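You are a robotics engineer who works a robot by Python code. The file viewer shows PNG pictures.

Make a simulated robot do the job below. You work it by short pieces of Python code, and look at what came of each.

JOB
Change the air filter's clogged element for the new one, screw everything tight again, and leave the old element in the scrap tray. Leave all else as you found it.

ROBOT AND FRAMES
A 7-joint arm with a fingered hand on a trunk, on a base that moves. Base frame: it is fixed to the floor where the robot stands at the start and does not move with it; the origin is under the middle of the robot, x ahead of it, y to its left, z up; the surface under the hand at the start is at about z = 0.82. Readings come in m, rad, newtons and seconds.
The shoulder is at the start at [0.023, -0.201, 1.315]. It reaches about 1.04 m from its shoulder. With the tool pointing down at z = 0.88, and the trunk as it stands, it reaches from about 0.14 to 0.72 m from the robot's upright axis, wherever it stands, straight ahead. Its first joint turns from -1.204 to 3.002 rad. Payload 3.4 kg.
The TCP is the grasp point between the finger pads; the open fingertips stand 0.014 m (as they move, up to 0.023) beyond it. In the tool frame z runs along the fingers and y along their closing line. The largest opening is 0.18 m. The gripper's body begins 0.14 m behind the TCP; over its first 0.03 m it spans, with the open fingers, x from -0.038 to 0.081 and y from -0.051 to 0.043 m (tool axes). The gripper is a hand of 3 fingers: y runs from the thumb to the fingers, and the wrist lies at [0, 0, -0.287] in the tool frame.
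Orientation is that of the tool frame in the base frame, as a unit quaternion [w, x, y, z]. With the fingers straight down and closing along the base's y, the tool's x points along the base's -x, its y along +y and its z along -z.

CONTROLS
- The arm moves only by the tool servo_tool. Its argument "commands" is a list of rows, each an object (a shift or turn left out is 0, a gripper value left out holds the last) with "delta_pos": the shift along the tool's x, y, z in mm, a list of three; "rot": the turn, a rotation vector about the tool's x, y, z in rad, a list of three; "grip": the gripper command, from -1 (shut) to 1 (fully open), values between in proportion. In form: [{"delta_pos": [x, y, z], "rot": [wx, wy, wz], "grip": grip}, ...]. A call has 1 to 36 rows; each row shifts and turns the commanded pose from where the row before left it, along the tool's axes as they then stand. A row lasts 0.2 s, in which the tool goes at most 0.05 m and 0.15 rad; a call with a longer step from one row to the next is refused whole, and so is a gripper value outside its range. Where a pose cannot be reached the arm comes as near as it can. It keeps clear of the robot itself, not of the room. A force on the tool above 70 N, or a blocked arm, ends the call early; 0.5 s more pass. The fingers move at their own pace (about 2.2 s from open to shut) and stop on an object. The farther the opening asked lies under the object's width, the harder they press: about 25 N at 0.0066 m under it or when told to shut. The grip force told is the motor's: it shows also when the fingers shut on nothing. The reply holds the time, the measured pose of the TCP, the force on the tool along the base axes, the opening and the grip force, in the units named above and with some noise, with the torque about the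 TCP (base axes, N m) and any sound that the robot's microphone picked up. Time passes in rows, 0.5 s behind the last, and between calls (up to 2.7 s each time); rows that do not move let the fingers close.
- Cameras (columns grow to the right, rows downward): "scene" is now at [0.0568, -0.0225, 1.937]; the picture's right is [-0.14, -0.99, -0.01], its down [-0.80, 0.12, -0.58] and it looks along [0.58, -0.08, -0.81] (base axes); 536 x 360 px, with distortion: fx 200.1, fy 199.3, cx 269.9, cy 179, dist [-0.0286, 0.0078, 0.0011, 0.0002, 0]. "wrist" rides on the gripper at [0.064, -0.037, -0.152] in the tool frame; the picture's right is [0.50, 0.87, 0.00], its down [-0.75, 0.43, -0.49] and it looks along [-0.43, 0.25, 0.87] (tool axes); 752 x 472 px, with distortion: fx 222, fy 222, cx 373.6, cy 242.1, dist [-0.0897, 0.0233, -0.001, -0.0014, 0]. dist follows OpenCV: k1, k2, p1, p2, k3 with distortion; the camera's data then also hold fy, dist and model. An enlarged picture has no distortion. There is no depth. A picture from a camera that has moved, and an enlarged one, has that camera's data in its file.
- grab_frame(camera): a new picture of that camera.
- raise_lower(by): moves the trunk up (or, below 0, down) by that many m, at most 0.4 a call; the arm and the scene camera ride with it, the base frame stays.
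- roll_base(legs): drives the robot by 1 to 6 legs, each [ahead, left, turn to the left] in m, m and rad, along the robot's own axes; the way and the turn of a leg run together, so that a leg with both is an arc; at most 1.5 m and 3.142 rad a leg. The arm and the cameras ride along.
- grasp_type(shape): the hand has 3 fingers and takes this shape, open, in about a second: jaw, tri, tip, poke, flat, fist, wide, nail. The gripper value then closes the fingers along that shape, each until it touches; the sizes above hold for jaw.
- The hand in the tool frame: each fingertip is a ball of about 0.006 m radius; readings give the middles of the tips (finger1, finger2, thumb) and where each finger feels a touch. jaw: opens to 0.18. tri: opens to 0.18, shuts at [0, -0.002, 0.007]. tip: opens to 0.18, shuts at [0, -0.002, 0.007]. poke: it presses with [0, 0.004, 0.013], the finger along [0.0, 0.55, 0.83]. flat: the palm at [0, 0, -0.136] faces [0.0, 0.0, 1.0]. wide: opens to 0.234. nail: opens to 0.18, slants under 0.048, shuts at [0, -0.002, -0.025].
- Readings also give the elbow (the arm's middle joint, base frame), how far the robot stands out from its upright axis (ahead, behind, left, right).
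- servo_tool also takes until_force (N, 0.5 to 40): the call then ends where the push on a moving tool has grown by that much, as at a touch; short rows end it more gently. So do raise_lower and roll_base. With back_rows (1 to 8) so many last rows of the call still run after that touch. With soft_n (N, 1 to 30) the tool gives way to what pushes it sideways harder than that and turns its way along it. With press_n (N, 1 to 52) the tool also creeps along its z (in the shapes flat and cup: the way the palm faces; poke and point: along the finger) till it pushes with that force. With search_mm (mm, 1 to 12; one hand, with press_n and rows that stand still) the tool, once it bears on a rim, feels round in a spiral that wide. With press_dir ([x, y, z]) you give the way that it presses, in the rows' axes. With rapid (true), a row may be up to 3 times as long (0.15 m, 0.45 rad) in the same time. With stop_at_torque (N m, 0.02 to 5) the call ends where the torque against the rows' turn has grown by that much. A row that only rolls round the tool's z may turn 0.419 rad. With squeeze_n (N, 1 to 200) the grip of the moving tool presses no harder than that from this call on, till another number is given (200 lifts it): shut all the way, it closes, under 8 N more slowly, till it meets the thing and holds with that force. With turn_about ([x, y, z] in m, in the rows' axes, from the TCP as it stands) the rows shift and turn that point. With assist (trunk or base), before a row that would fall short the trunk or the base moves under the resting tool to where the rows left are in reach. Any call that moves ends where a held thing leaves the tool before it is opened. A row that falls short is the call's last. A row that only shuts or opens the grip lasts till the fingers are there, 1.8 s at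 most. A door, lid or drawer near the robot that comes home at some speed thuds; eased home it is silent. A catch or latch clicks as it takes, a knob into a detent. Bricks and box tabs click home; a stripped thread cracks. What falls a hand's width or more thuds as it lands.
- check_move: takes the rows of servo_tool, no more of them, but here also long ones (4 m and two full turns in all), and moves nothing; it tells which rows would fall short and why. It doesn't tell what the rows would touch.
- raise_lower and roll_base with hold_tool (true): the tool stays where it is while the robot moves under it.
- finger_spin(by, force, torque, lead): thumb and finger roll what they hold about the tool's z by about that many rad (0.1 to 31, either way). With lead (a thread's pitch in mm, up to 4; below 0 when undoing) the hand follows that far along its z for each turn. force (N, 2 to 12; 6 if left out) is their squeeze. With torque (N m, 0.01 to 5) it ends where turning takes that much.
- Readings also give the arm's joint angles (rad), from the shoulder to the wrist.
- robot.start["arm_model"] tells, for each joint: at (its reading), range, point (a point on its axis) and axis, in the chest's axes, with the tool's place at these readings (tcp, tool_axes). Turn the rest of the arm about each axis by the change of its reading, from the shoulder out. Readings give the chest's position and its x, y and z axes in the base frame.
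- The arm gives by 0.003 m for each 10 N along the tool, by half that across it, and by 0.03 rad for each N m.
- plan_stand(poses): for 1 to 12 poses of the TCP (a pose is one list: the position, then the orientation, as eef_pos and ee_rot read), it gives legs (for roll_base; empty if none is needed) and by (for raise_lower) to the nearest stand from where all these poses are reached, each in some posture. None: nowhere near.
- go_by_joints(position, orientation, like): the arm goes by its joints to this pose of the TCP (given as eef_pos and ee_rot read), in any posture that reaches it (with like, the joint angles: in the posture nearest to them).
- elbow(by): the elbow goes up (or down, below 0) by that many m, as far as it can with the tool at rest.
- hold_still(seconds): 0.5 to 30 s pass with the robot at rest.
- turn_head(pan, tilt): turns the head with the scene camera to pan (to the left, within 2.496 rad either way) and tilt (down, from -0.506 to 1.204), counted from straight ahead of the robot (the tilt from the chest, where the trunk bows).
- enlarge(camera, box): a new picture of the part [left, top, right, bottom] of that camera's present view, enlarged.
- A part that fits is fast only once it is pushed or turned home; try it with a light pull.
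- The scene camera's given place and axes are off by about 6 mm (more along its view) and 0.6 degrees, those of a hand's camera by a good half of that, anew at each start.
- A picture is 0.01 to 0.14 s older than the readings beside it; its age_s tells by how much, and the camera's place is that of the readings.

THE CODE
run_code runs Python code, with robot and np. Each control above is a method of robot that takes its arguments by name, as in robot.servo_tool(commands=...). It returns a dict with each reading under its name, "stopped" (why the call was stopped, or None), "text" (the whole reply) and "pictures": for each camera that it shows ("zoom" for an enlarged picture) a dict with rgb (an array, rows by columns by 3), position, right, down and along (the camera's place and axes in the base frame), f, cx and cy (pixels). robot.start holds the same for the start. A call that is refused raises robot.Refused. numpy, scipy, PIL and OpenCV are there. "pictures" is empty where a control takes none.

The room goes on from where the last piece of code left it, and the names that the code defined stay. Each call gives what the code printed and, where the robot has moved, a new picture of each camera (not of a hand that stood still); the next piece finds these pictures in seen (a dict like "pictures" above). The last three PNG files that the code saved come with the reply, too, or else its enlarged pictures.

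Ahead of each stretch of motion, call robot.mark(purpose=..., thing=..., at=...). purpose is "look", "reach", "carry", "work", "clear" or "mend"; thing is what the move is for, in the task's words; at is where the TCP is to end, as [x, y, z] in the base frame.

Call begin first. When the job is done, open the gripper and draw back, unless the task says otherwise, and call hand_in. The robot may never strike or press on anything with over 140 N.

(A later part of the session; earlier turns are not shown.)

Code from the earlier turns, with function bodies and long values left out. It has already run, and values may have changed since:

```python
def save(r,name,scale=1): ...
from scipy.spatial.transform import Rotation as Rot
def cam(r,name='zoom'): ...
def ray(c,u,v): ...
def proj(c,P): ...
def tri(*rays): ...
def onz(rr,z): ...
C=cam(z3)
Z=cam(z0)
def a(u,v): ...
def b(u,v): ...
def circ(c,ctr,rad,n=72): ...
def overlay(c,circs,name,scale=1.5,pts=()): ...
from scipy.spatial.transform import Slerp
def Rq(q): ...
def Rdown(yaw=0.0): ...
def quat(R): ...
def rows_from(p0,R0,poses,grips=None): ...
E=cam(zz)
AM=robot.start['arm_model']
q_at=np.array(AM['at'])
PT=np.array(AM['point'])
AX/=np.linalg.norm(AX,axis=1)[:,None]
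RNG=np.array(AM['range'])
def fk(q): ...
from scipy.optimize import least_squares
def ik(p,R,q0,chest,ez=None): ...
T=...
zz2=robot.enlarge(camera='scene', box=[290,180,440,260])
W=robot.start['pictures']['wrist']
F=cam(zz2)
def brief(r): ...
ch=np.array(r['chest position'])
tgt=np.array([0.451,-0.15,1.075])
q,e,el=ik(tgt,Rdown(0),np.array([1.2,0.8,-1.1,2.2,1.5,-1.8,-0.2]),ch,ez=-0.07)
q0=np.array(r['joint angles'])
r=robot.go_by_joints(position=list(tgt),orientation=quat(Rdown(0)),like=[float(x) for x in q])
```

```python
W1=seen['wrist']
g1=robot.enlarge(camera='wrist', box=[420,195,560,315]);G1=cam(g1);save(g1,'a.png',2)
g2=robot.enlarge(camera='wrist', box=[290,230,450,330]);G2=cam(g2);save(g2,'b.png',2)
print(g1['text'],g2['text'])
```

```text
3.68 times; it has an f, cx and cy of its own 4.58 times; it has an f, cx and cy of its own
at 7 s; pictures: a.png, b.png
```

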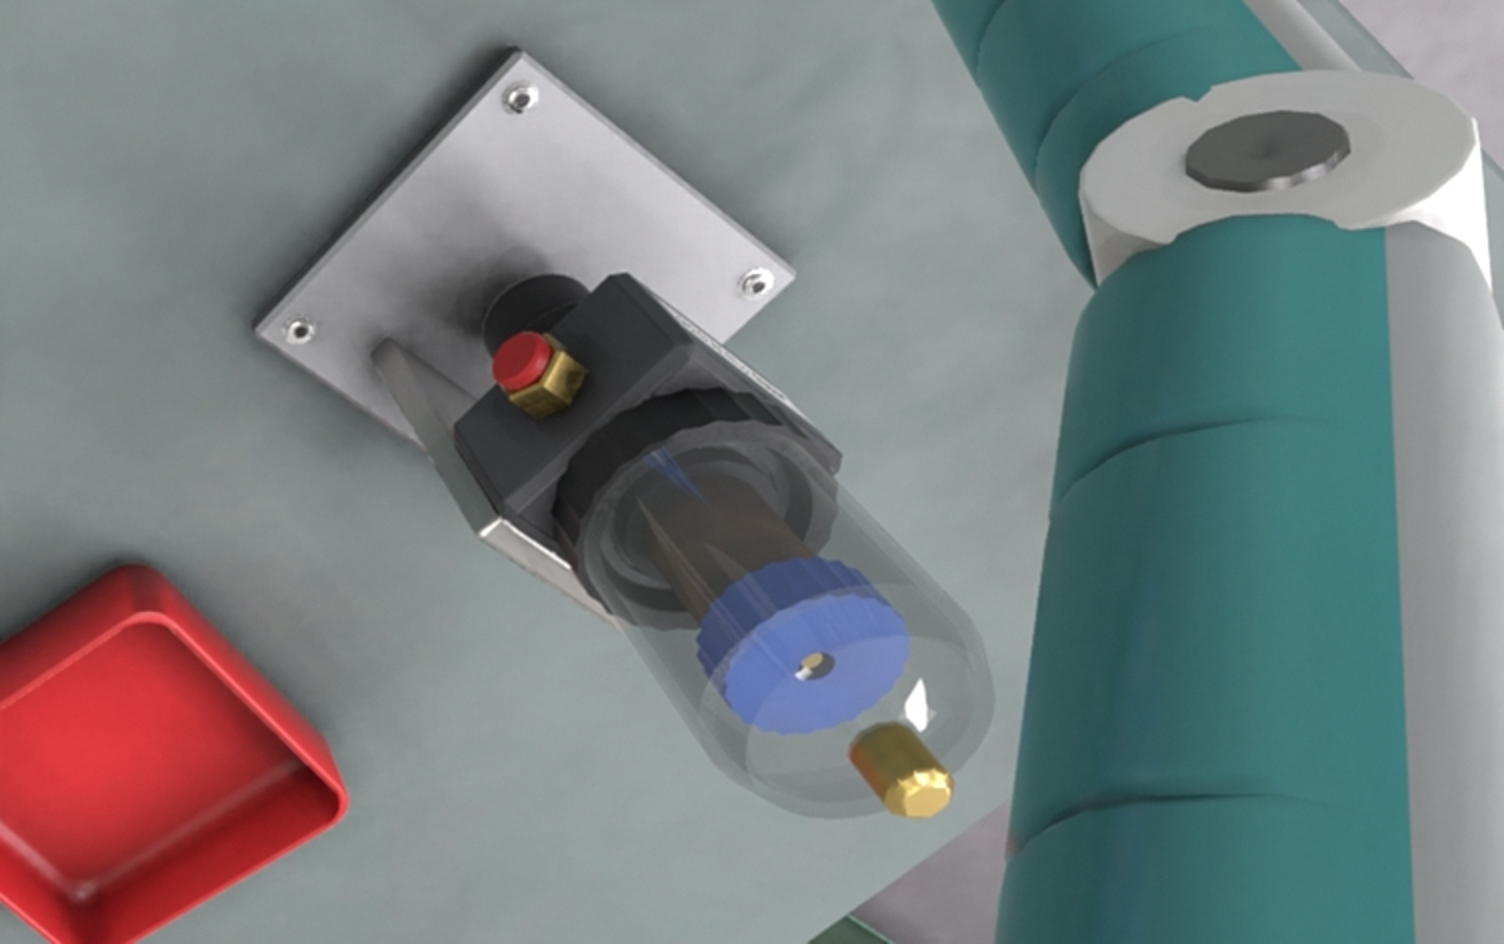

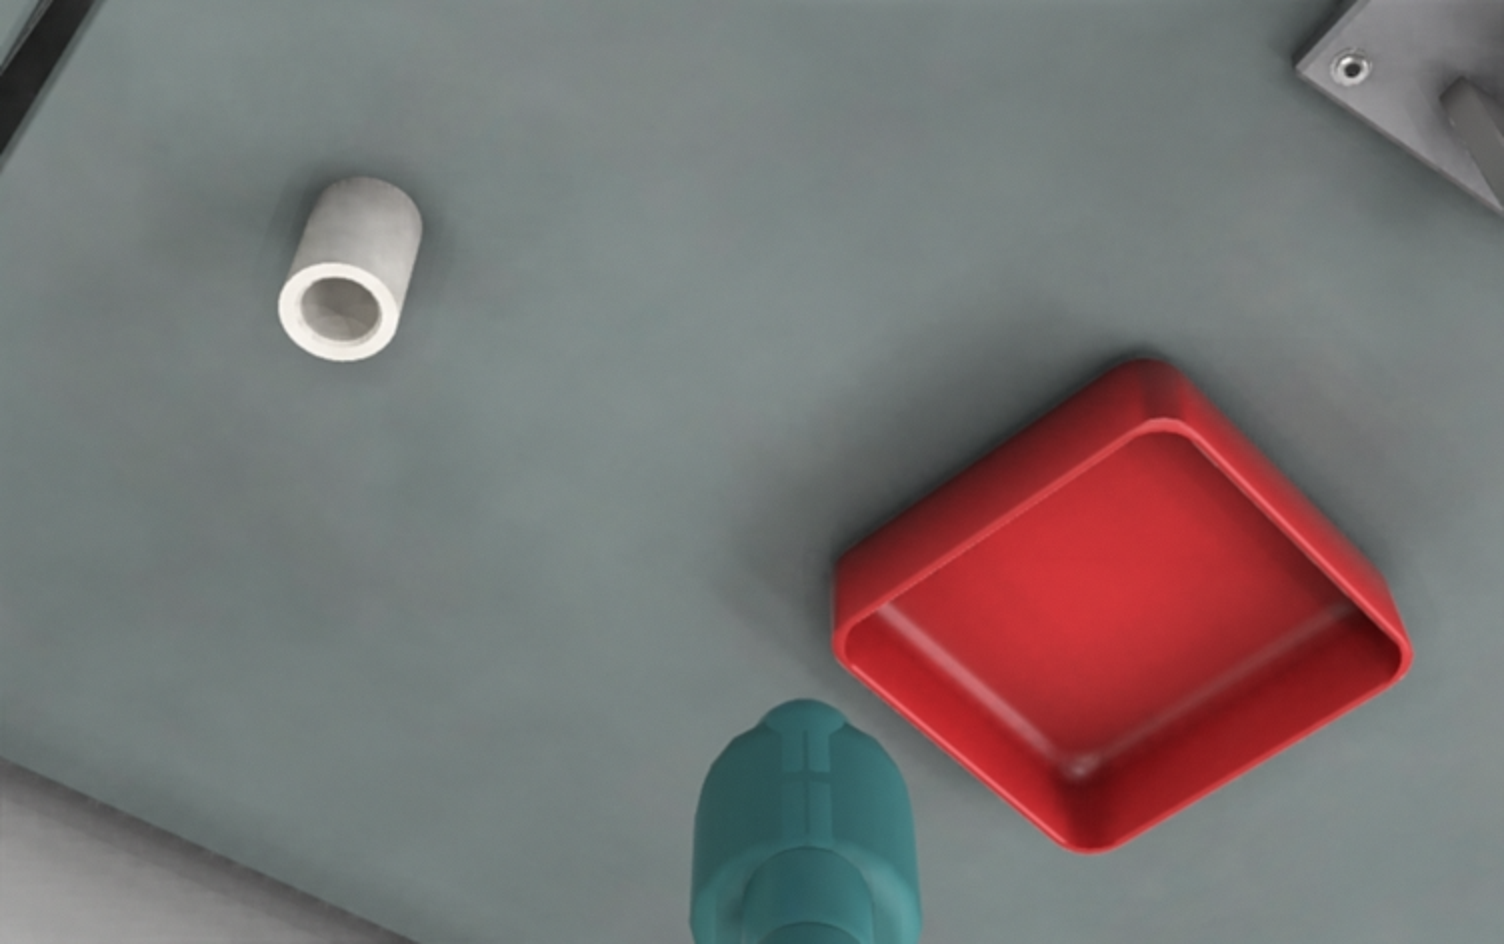

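```python
def px(c,u,v,s): return ray(c,(u+0.5)/s-0.5,(v+0.5)/s-0.5)
print('nut',tri(px(G1,815,665,2),b(656,541)),tri(px(G1,815,665,2),a(469,224)))
print('brass',tri(px(G1,922,797,2),a(452,167)))
print('el',tri(px(G2,338,311,2),ray(C,300,244)),tri(px(G2,338,311,2),ray(Z,364.5,89)))
print('scr',tri(px(G1,756,283,2),b(371,87)),tri(px(G1,520,97,2),b(266,7)))
r=robot.roll_base(legs=[[0.02,0.2,0.0]]);print(r['text']);last=r
h1=robot.enlarge(camera='wrist', box=[320,185,440,285]);H1=cam(h1);save(h1,'a.png',2)
```

```text
nut (array([0.4712, 0.0765, 0.9819]), [0.0015, 0.0015]) (array([0.469 , 0.0742, 0.9842]), [0.0001, 0.0001])
brass (array([0.469 , 0.074 , 1.0195]), [0.0004, 0.0004])
el (array([ 0.6593, -0.1431,  0.858 ]), [0.0012, 0.0012]) (array([ 0.6573, -0.1429,  0.8588]), [0.0, 0.0])
scr (array([0.4351, 0.1248, 0.8322]), [0.0018, 0.0018]) (array([0.4265, 0.0346, 0.8309]), [0.0015, 0.0015])
time: 9.6
eef_pos: [0.4696, 0.0496, 1.0763]
ee_rot: [-0.002, 0.001, 1.0, 0.001]
ft_force: [0.4, 0.2, 0.2]
moment: [-0.01, 0.0, 0.02]
finger_gap: 0.1801
finger_force: 0.0
shape: tip
fingertips: [[0.0828, 0.0477, 0.0072], [-0.0838, 0.0483, 0.0072], [-0.0001, -0.0955, 0.0066]]
joint angles: [1.278, 0.862, -1.337, 2.272, 1.429, -1.7, -0.192]
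elbow: [0.3053, -0.2713, 1.3239]
trunk travel left (down, up): [-0.502, 0.041]
robot x, y, heading: [0.0205, 0.1986, -0.003]
stands out: [0.544, 0.271, 0.267, 0.552]
chest position: [0.0241, 0.1944, 1.3953]
chest axes: [[1.0, -0.0014, -0.0037], [0.0014, 1.0, 0.0037], [0.0037, -0.0037, 1.0]]
head pan, tilt: [-0.14, 0.948]
at 10 s; pictures: scene, wrist, a.png
```

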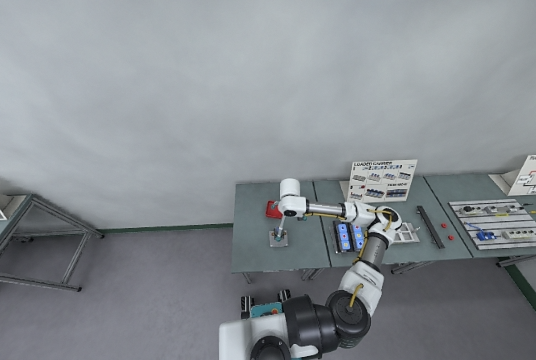

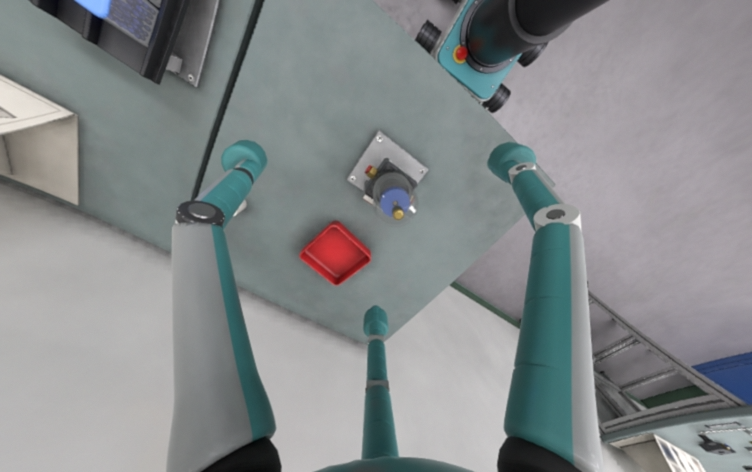

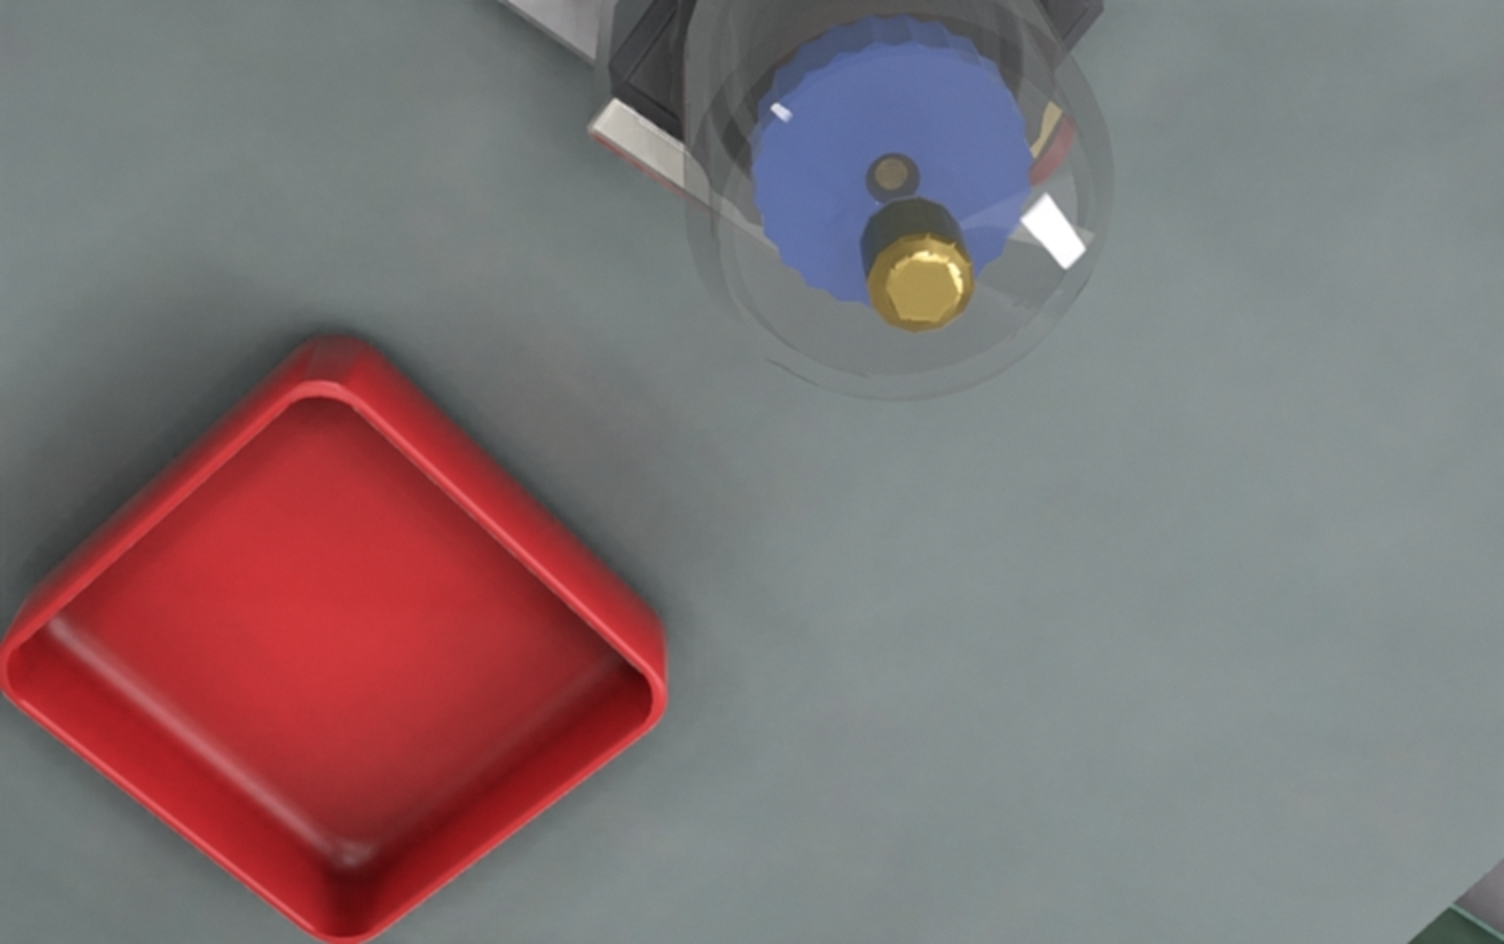

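```python
print('nut',tri(px(H1,893,178,2),px(G1,815,665,2)),tri(px(H1,893,178,2),px(G1,815,665,2),b(656,541)))
print('brass',tri(px(H1,923,286,2),px(G1,922,797,2)))
print('stud top',tri(px(H1,891,173,2),px(G1,812,661,2)))
h2=robot.enlarge(camera='wrist', box=[330,120,450,230]);H2=cam(h2)
X=np.array([0.4705,0.0755])
cs=[([*X,0.982],0.017,(255,0,0)),([*X,0.970],0.017,(255,0,0)),([*X,0.936],0.027,(0,255,0)),([*X,0.922],0.027,(0,255,255)),([*X,0.991],0.025,(255,255,0))]
overlay(H2,cs,'a.png',2)
overlay(G1,cs,'b.png',2)
p0=np.array(last['eef_pos']);R0=Rq(last['ee_rot'])
overlay(seen['wrist'],[],'c.png',2,pts=[(p0+R0.apply(t),(255,0,0)) for t in last['fingertips']]+[(p0,(0,255,0))])
```

```text
nut (array([0.4704, 0.0792, 0.9795]), [0.0001, 0.0001]) (array([0.4711, 0.0783, 0.9811]), [0.0012, 0.0011, 0.0022])
brass (array([0.4702, 0.0791, 1.0152]), [0.0001, 0.0001])
stud top (array([0.4702, 0.0789, 0.9786]), [0.0001, 0.0001])
at 10 s; pictures: a.png, b.png, c.png
```

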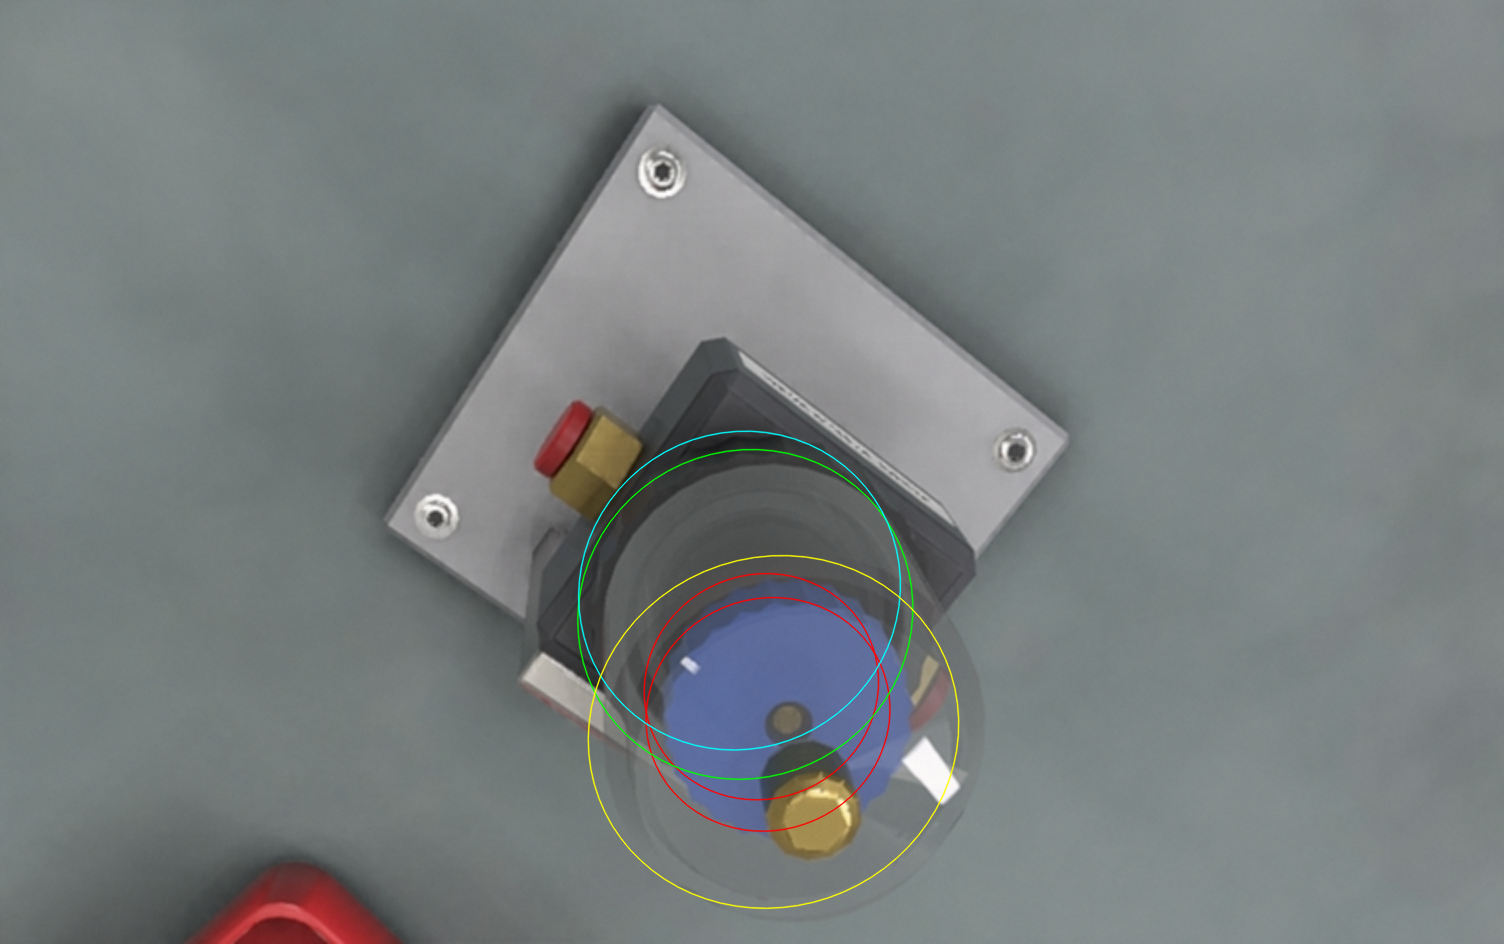

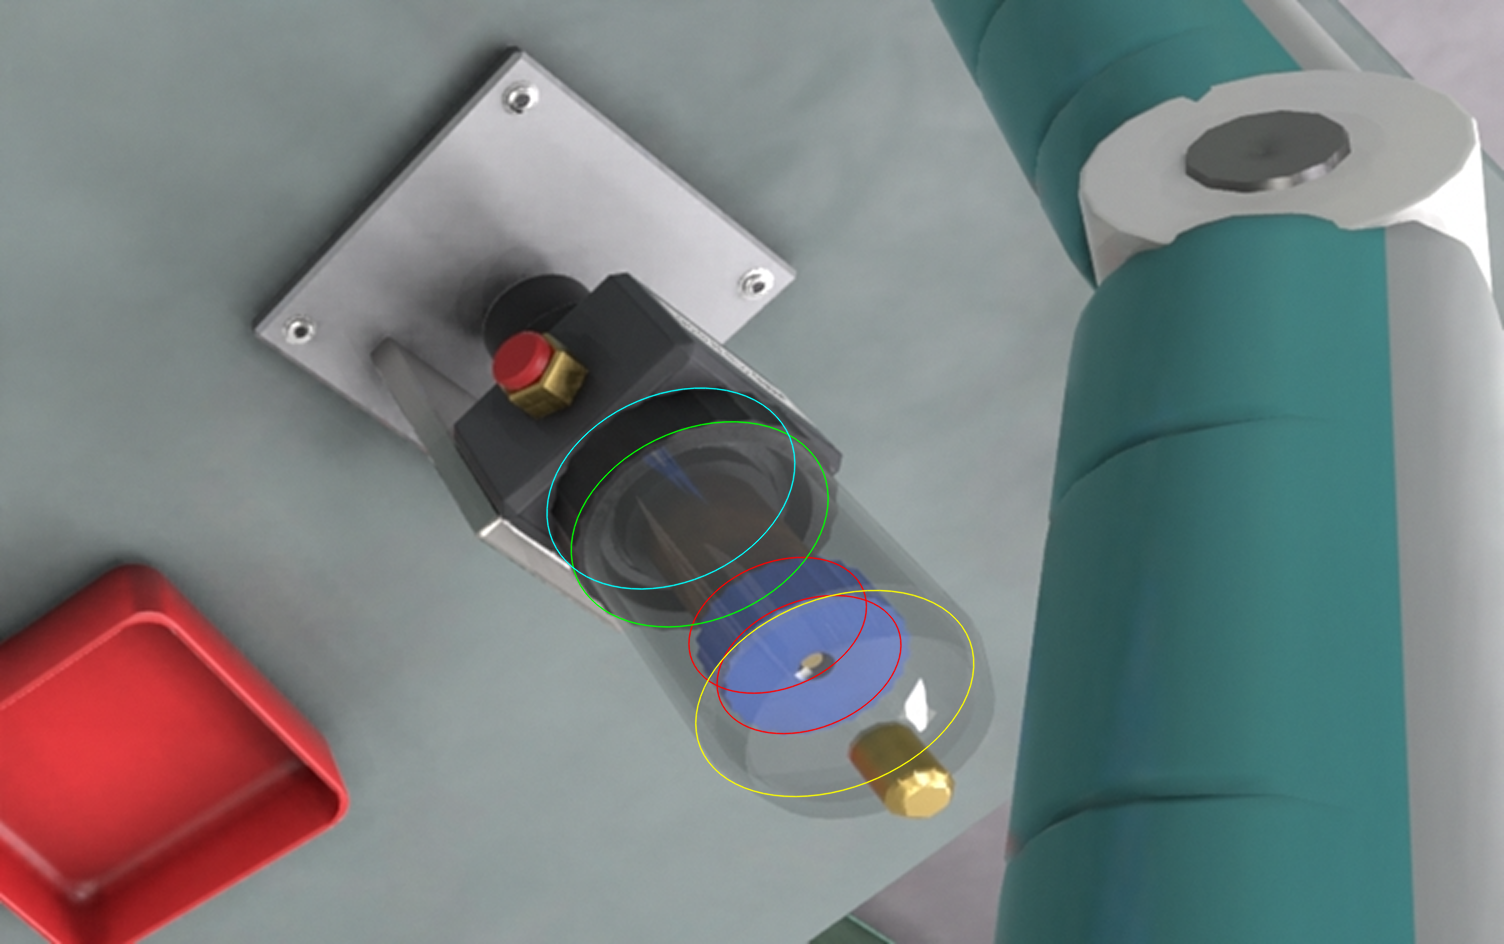

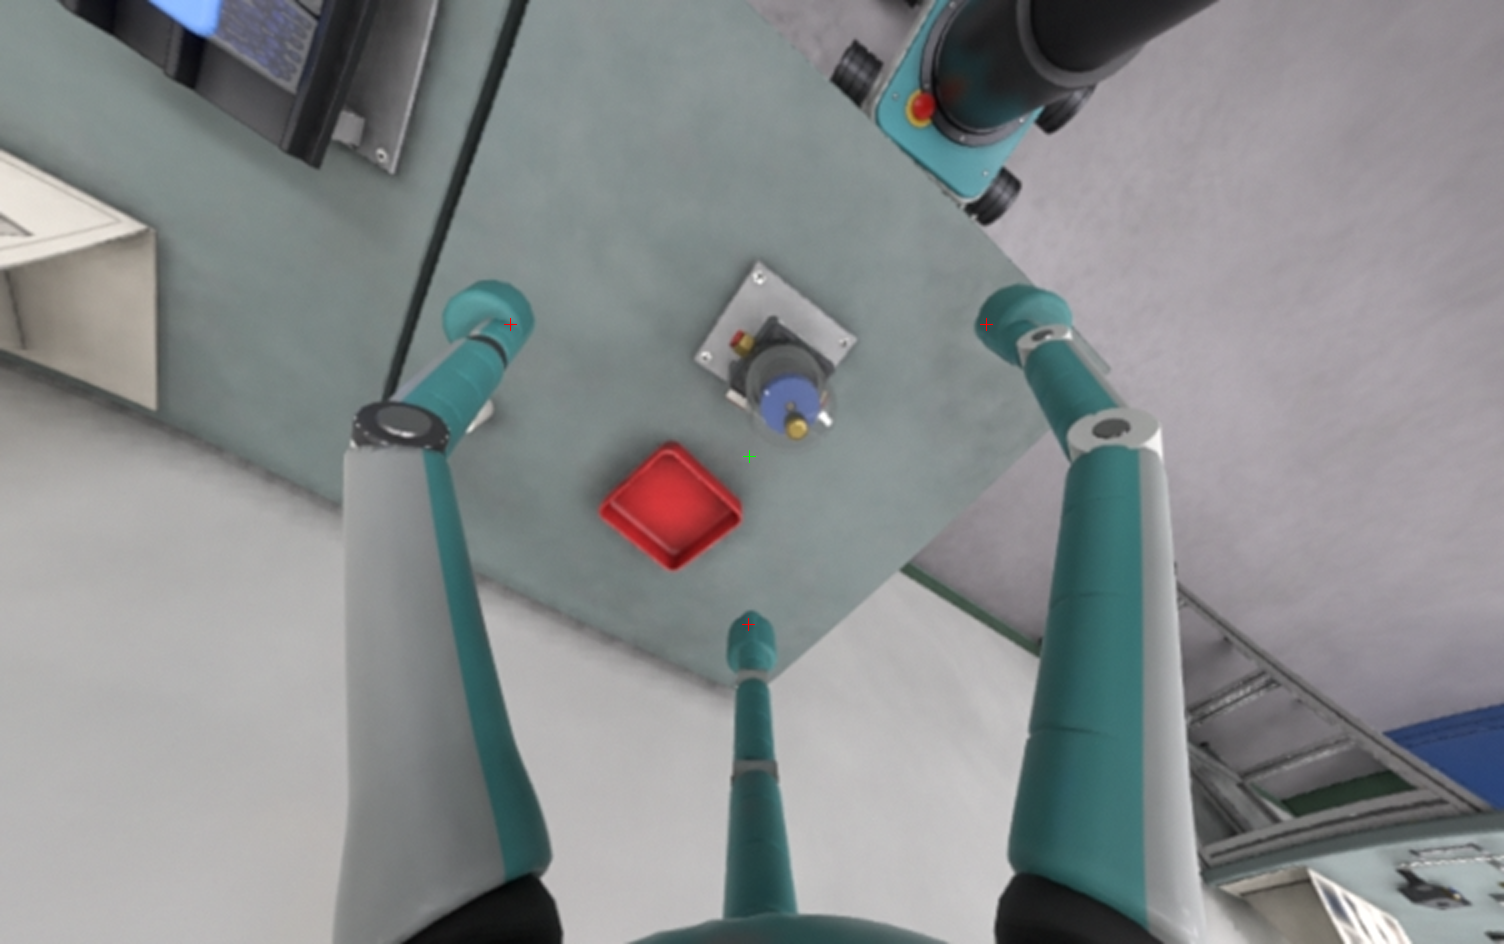

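```python
def G(w): return float(np.clip(w/0.09-1,-1,1))
def cur(): return np.array(last['eef_pos']),Rq(last['ee_rot'])
def yaw_of(R): return (R*Rq([0,0,1,0]).inv()).as_rotvec()[2]
def path(p0,wps,blend=0.03):
    P=[np.array(p0,float)]+[np.array(w,float) for w in wps]
    out=[P[0]]
    for i in range(1,len(P)-1):
        d1=P[i]-P[i-1];d2=P[i+1]-P[i];l1=np.linalg.norm(d1);l2=np.linalg.norm(d2)
        bl=min(blend,l1*0.5,l2*0.5)
        s=P[i]-d1/l1*bl;e=P[i]+d2/l2*bl
        for t in np.linspace(0,1,12): out.append((1-t)**2*s+2*t*(1-t)*P[i]+t*t*e)
    out.append(P[-1]);out=np.array(out)
    L=np.r_[0,np.cumsum(np.linalg.norm(np.diff(out,axis=0),axis=1))]
    return out,L
def plan(wps,R1=None,grip=None,v=0.16,blend=0.03,n=None,g_from=0,hold=0):
    p0,R0=cur()
    if R1 is None: R1=Rdown(yaw_of(R0))
    out,L=path(p0,wps,blend)
    ang=(R0.inv()*R1).magnitude()
    if n is None: n=int(max(2,np.ceil(L[-1]*1.5/(v*0.2)),np.ceil(ang*1.5/0.14)))
    n=min(n,36-hold)
    t=np.arange(1,n+1)/n;s=3*t*t-2*t**3
    sl=Slerp([0,1],Rot.concatenate([R0,R1]))
    poses=[(np.array([np.interp(x*L[-1],L,out[:,k]) for k in range(3)]),sl(min(x,1.0))) for x in s]
    poses+= [poses[-1]]*hold
    grips=[grip if (grip is not None and i>=g_from*n) else None for i in range(len(poses))]
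    return rows_from(p0,R0,poses,grips)
def servo(rows,quiet=False,**kw):
    global last
    r=robot.servo_tool(commands=rows,**kw);last=r
    if not quiet: show(r)
    return r
def show(r):
    skip=('elbow','trunk','robot x','stands','chest','head','shape')
    print('\n'.join(l for l in r['text'].split('\n') if not l.startswith(skip)));print('--')
def move(wps,R1=None,grip=None,v=0.16,blend=0.03,n=None,g_from=0,hold=0,**kw):
    return servo(plan(wps,R1,grip,v,blend,n,g_from,hold),**kw)
X=np.array([0.4703,0.078])
robot.mark(purpose='reach',thing='filter bowl',at=[*X,0.968])
r=move([[*X,1.04],[*X,0.968]],Rdown(0),grip=G(0.075),v=0.12)
h3=robot.enlarge(camera='wrist', box=[280,140,470,300]);H3=cam(h3)
cs=[([*X,0.9795],0.017,(255,0,0)),([*X,0.934],0.027,(0,255,0)),([*X,0.989],0.025,(255,255,0))]
p0,R0=cur()
overlay(H3,cs,'a.png',2,pts=[(p0+R0.apply(t),(255,0,0)) for t in last['fingertips']]+[(p0,(0,255,0))])
```

```text
time: 11.7
eef_pos: [0.4729, 0.0789, 0.9659]
ee_rot: [0.001, 0.001, 1.0, 0.0]
ft_force: [0.9, -0.9, 0.8]
moment: [-0.01, -0.04, 0.03]
finger_gap: 0.0753
finger_force: 0.0
fingertips: [[0.0376, 0.0231, 0.007], [-0.0382, 0.0218, 0.0064], [-0.0003, -0.0433, 0.006]]
joint angles: [1.11, 0.777, -1.464, 2.176, 1.171, -1.576, -0.188]
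joints allow a turn about the tool's z of: [3.316, -2.793]
--
at 12 s; pictures: scene, wrist, a.png
```

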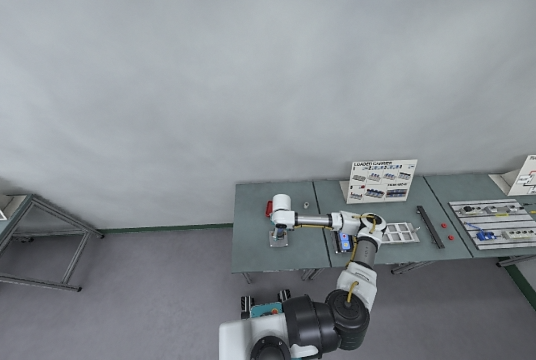

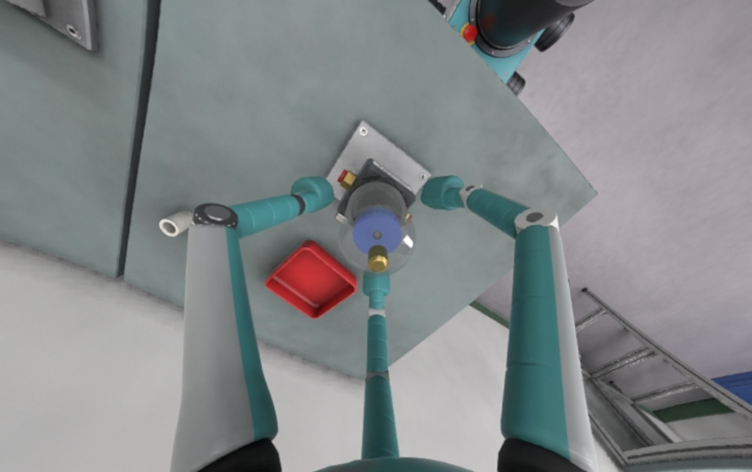

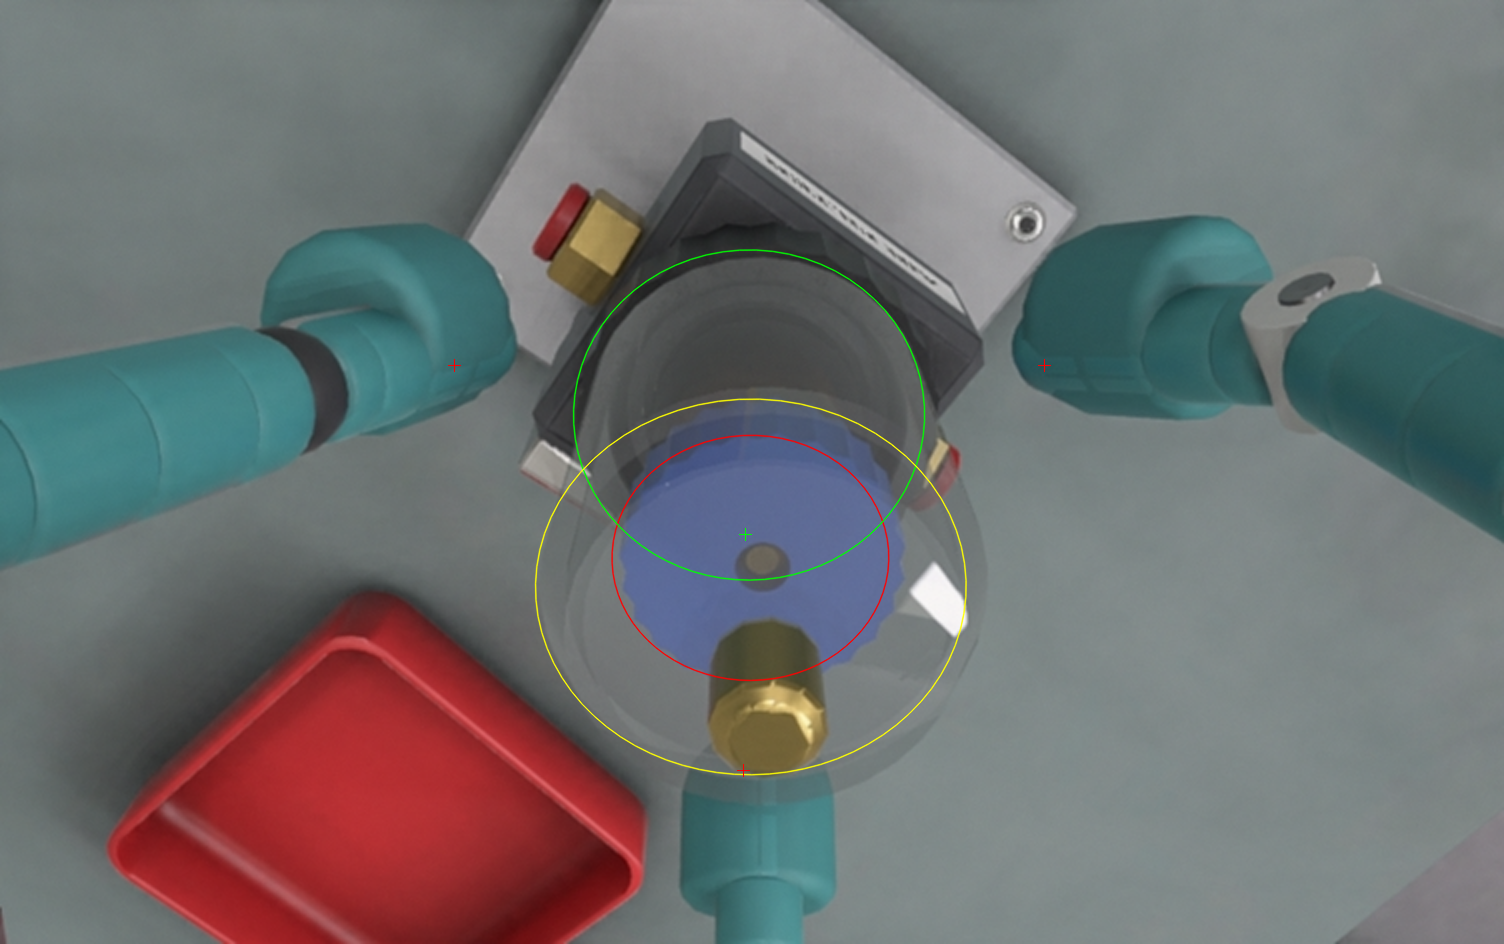

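```python
for i in range(3):
    g=robot.grab_frame(camera='wrist'); c=g['pictures']['wrist']; print(g['text'],g.keys(), c['position'],c['along'])
print(H3['position'],H3['f'], last['pictures'].keys(), [v['position'] for v in last['pictures'].values()])
print('nut',tri(px(H3,762,567,2),px(G1,815,665,2)),tri(px(H3,762,567,2),px(G1,815,665,2),px(H1,893,178,2)))
print('brass',tri(px(H3,768,738,2),px(G1,922,797,2),px(H1,923,286,2)))
```

```text
taken dict_keys(['stopped', 'text', 'taken', 'pictures']) [0.4074 0.0408 1.1175] [ 0.4297  0.2467 -0.8686]
taken dict_keys(['stopped', 'text', 'taken', 'pictures']) [0.4074 0.0408 1.1175] [ 0.4297  0.2467 -0.8686]
taken dict_keys(['stopped', 'text', 'taken', 'pictures']) [0.4074 0.0408 1.1175] [ 0.4297  0.2467 -0.8686]
[0.4074 0.0408 1.1175] 634.4 dict_keys([]) []
nut (array([0.4705, 0.0797, 0.9789]), [0.0002, 0.0002]) (array([0.4704, 0.0795, 0.9791]), [0.0003, 0.0002, 0.0002])
brass (array([0.4702, 0.0795, 1.0149]), [0.0003, 0.0002, 0.0003])
at 12 s; pictures: none, as the robot has not moved
```

```python
r=servo([{'grip':-1},{},{},{}])
def circle3(t):
    t=np.array(t)[:,:2];A=2*(t[1:]-t[0]);b_=(t[1:]**2).sum(1)-(t[0]**2).sum();c=np.linalg.solve(A,b_);return c,np.linalg.norm(t[0]-c)
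print(circle3(r['fingertips']))
h4=robot.enlarge(camera='wrist', box=[280,140,470,300]);H4=cam(h4)
p0,R0=cur()
overlay(H4,[],'a.png',2,pts=[(p0+R0.apply(t),(255,0,0)) for t in last['fingertips']]+[(p0,(0,255,0))]);print(H4['position'])
```

```text
time: 13.8
eef_pos: [0.4738, 0.0774, 0.9661]
ee_rot: [0.001, 0.001, 1.0, 0.001]
ft_force: [1.1, -2.3, -0.2]
mean force: [0.19, -0.41, 0.04]
moment: [0.05, 0.03, 0.01]
finger_gap: 0.0486
finger_force: 24.7
fingertips: [[0.025, 0.0149, 0.007], [-0.0244, 0.0147, 0.007], [0.0001, -0.0296, 0.0061]]
touch: [[0.0217, 0.0133, 0.0064], [-0.0214, 0.0132, 0.0066], [0.0001, -0.0261, 0.0057]]
joint angles: [1.108, 0.778, -1.464, 2.178, 1.169, -1.574, -0.188]
joints allow a turn about the tool's z of: [3.316, -2.793]
--
(array([ 0.0004, -0.0005]), np.float64(0.02907094671503638))
[0.4069 0.0395 1.1156]
at 14 s; pictures: scene, wrist, a.png
```

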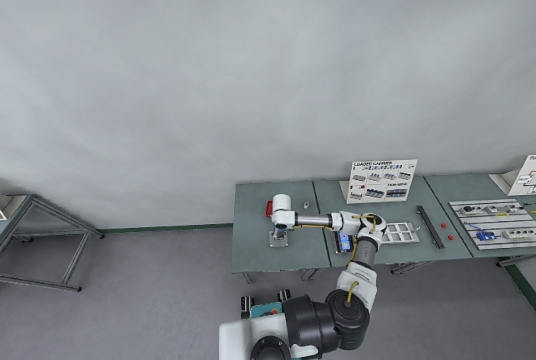

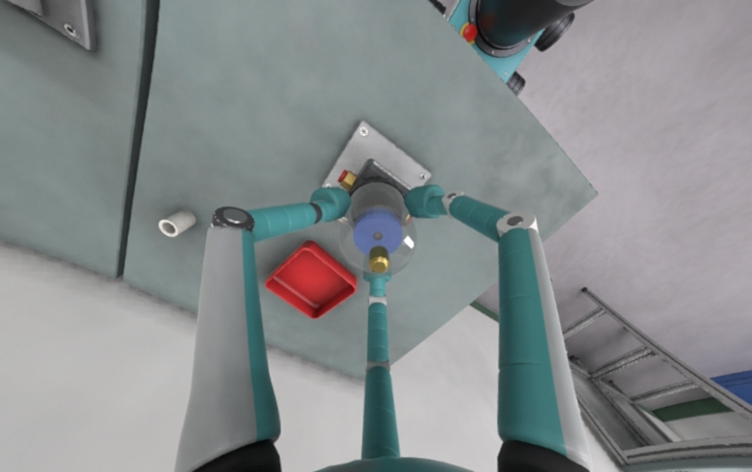

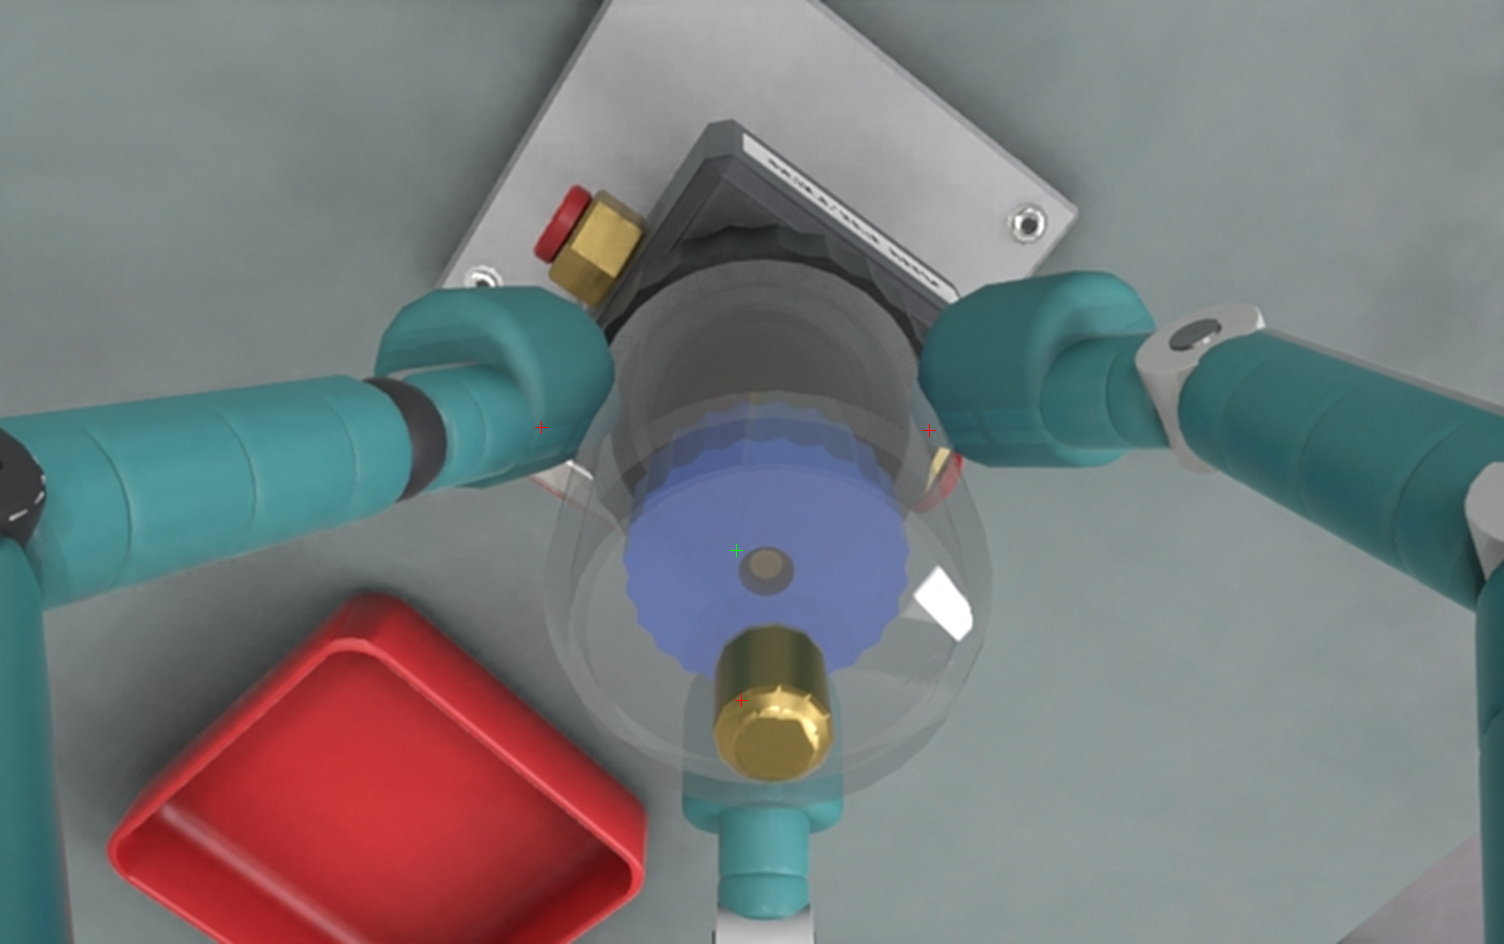

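```python
X=np.array([0.4725,0.0777])
robot.mark(purpose='work',thing='unscrew the filter bowl',at=[*X,0.975])
r=robot.finger_spin(by=-6.3,force=10,torque=2.0,lead=-2.0);last=r;show(r)
h5=robot.enlarge(camera='wrist', box=[280,140,470,300]);H5=cam(h5);save(h5,'a.png',2);print(H5['position'])
```

```text
time: 50.7
eef_pos: [0.472, 0.077, 0.9677]
ee_rot: [0.0, -0.007, 1.0, 0.001]
ft_force: [-0.5, 0.4, -0.2]
mean force: [-0.48, 0.04, -0.26]
moment: [-0.03, 0.01, -0.01]
finger_gap: 0.0619
finger_force: 0.1
fingertips: [[0.0314, 0.0187, 0.007], [-0.0319, 0.0186, 0.0066], [-0.0001, -0.0363, 0.0067]]
joint angles: [0.972, 0.75, -1.304, 2.175, 1.124, -1.681, -0.246]
fingers rolled: -6.301
strokes: 4
--
[0.4069 0.0383 1.118 ]
at 51 s; pictures: scene, wrist, a.png
```

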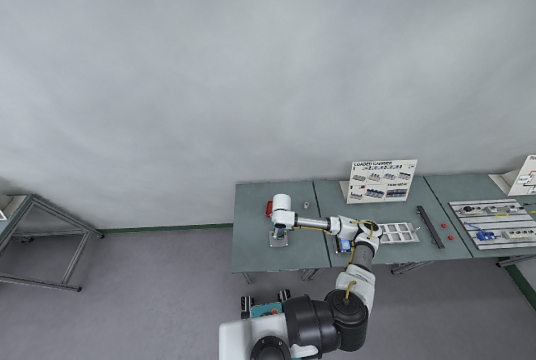

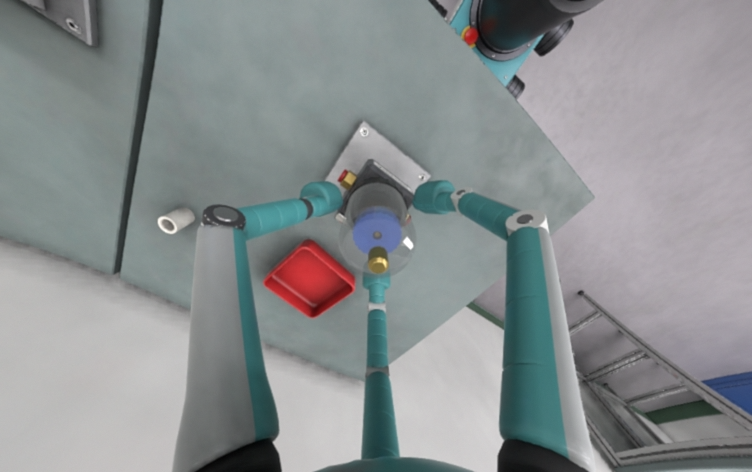

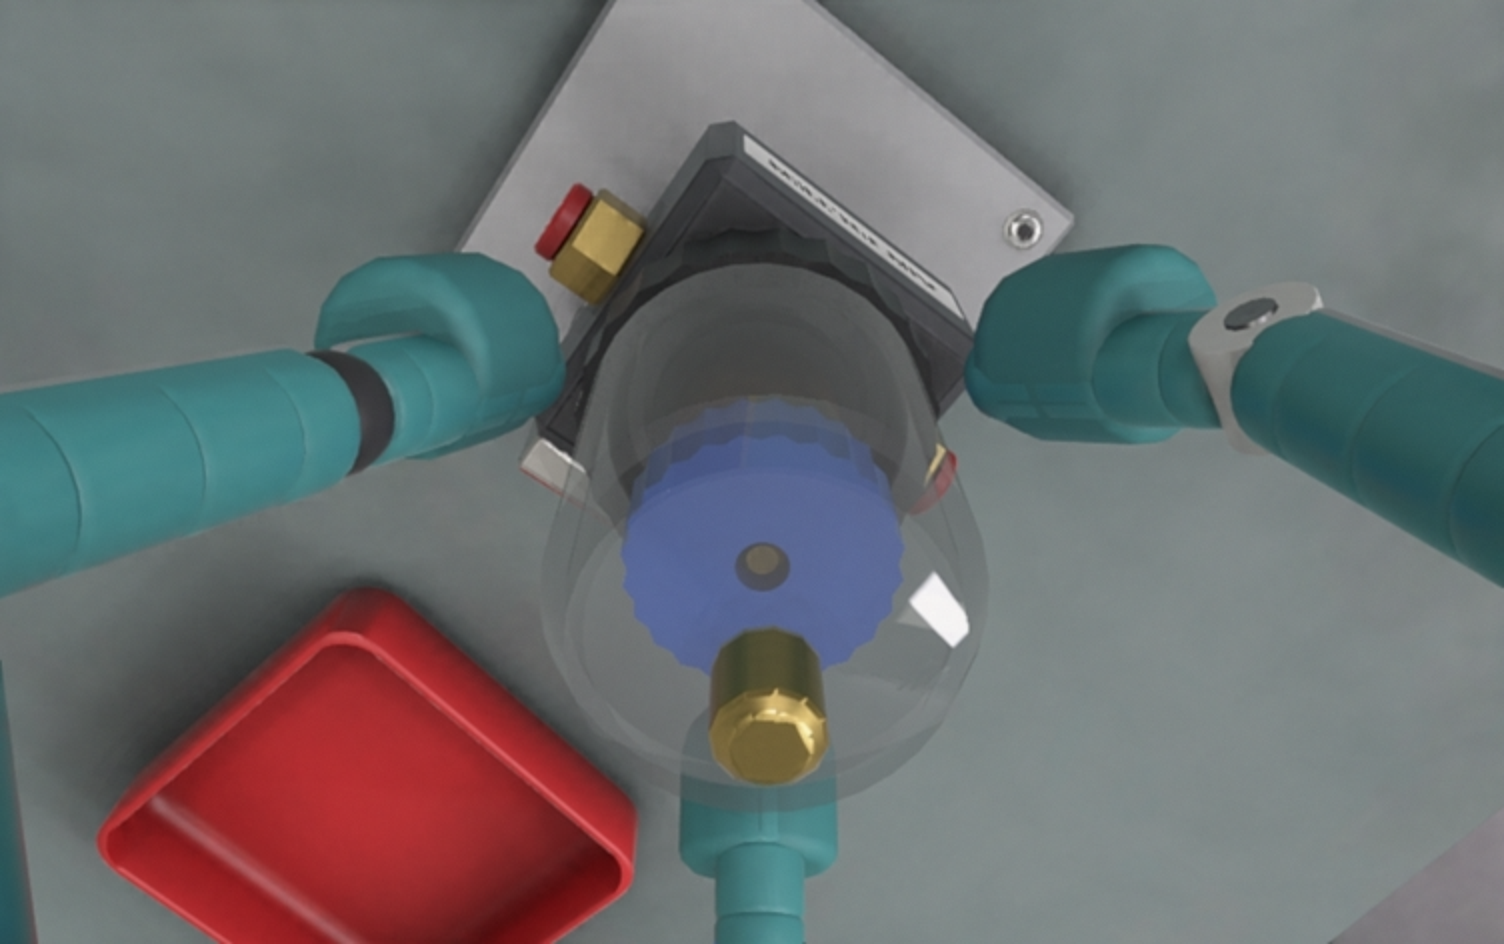

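```python
r=robot.finger_spin(by=-25,force=10,torque=2.0,lead=-2.0);last=r;show(r)
h6=robot.enlarge(camera='wrist', box=[280,140,470,300]);H6=cam(h6);save(h6,'a.png',2);print(H6['position'])
```

```text
time: 114.9
eef_pos: [0.4711, 0.0775, 0.9761]
ee_rot: [0.005, 0.941, -0.338, 0.0]
ft_force: [0.3, 0.8, 0.1]
moment: [0.02, -0.01, 0.01]
finger_gap: 0.0468
finger_force: 10.7
fingertips: [[0.0247, 0.0157, 0.0071], [-0.025, 0.0145, 0.0086], [0.0005, -0.0294, 0.0065]]
touch: [[0.0222, 0.0122, 0.0071], [-0.0216, 0.0133, 0.008], [0.0, -0.0257, 0.007]]
joint angles: [1.105, 0.768, -1.431, 2.182, 1.189, -1.618, -2.641]
fingers rolled: -15.01
strokes: 6
stopped: it has come off its thread and is still held
--
[0.5455 0.0669 1.1265]
at 115 s; pictures: scene, wrist, a.png
```

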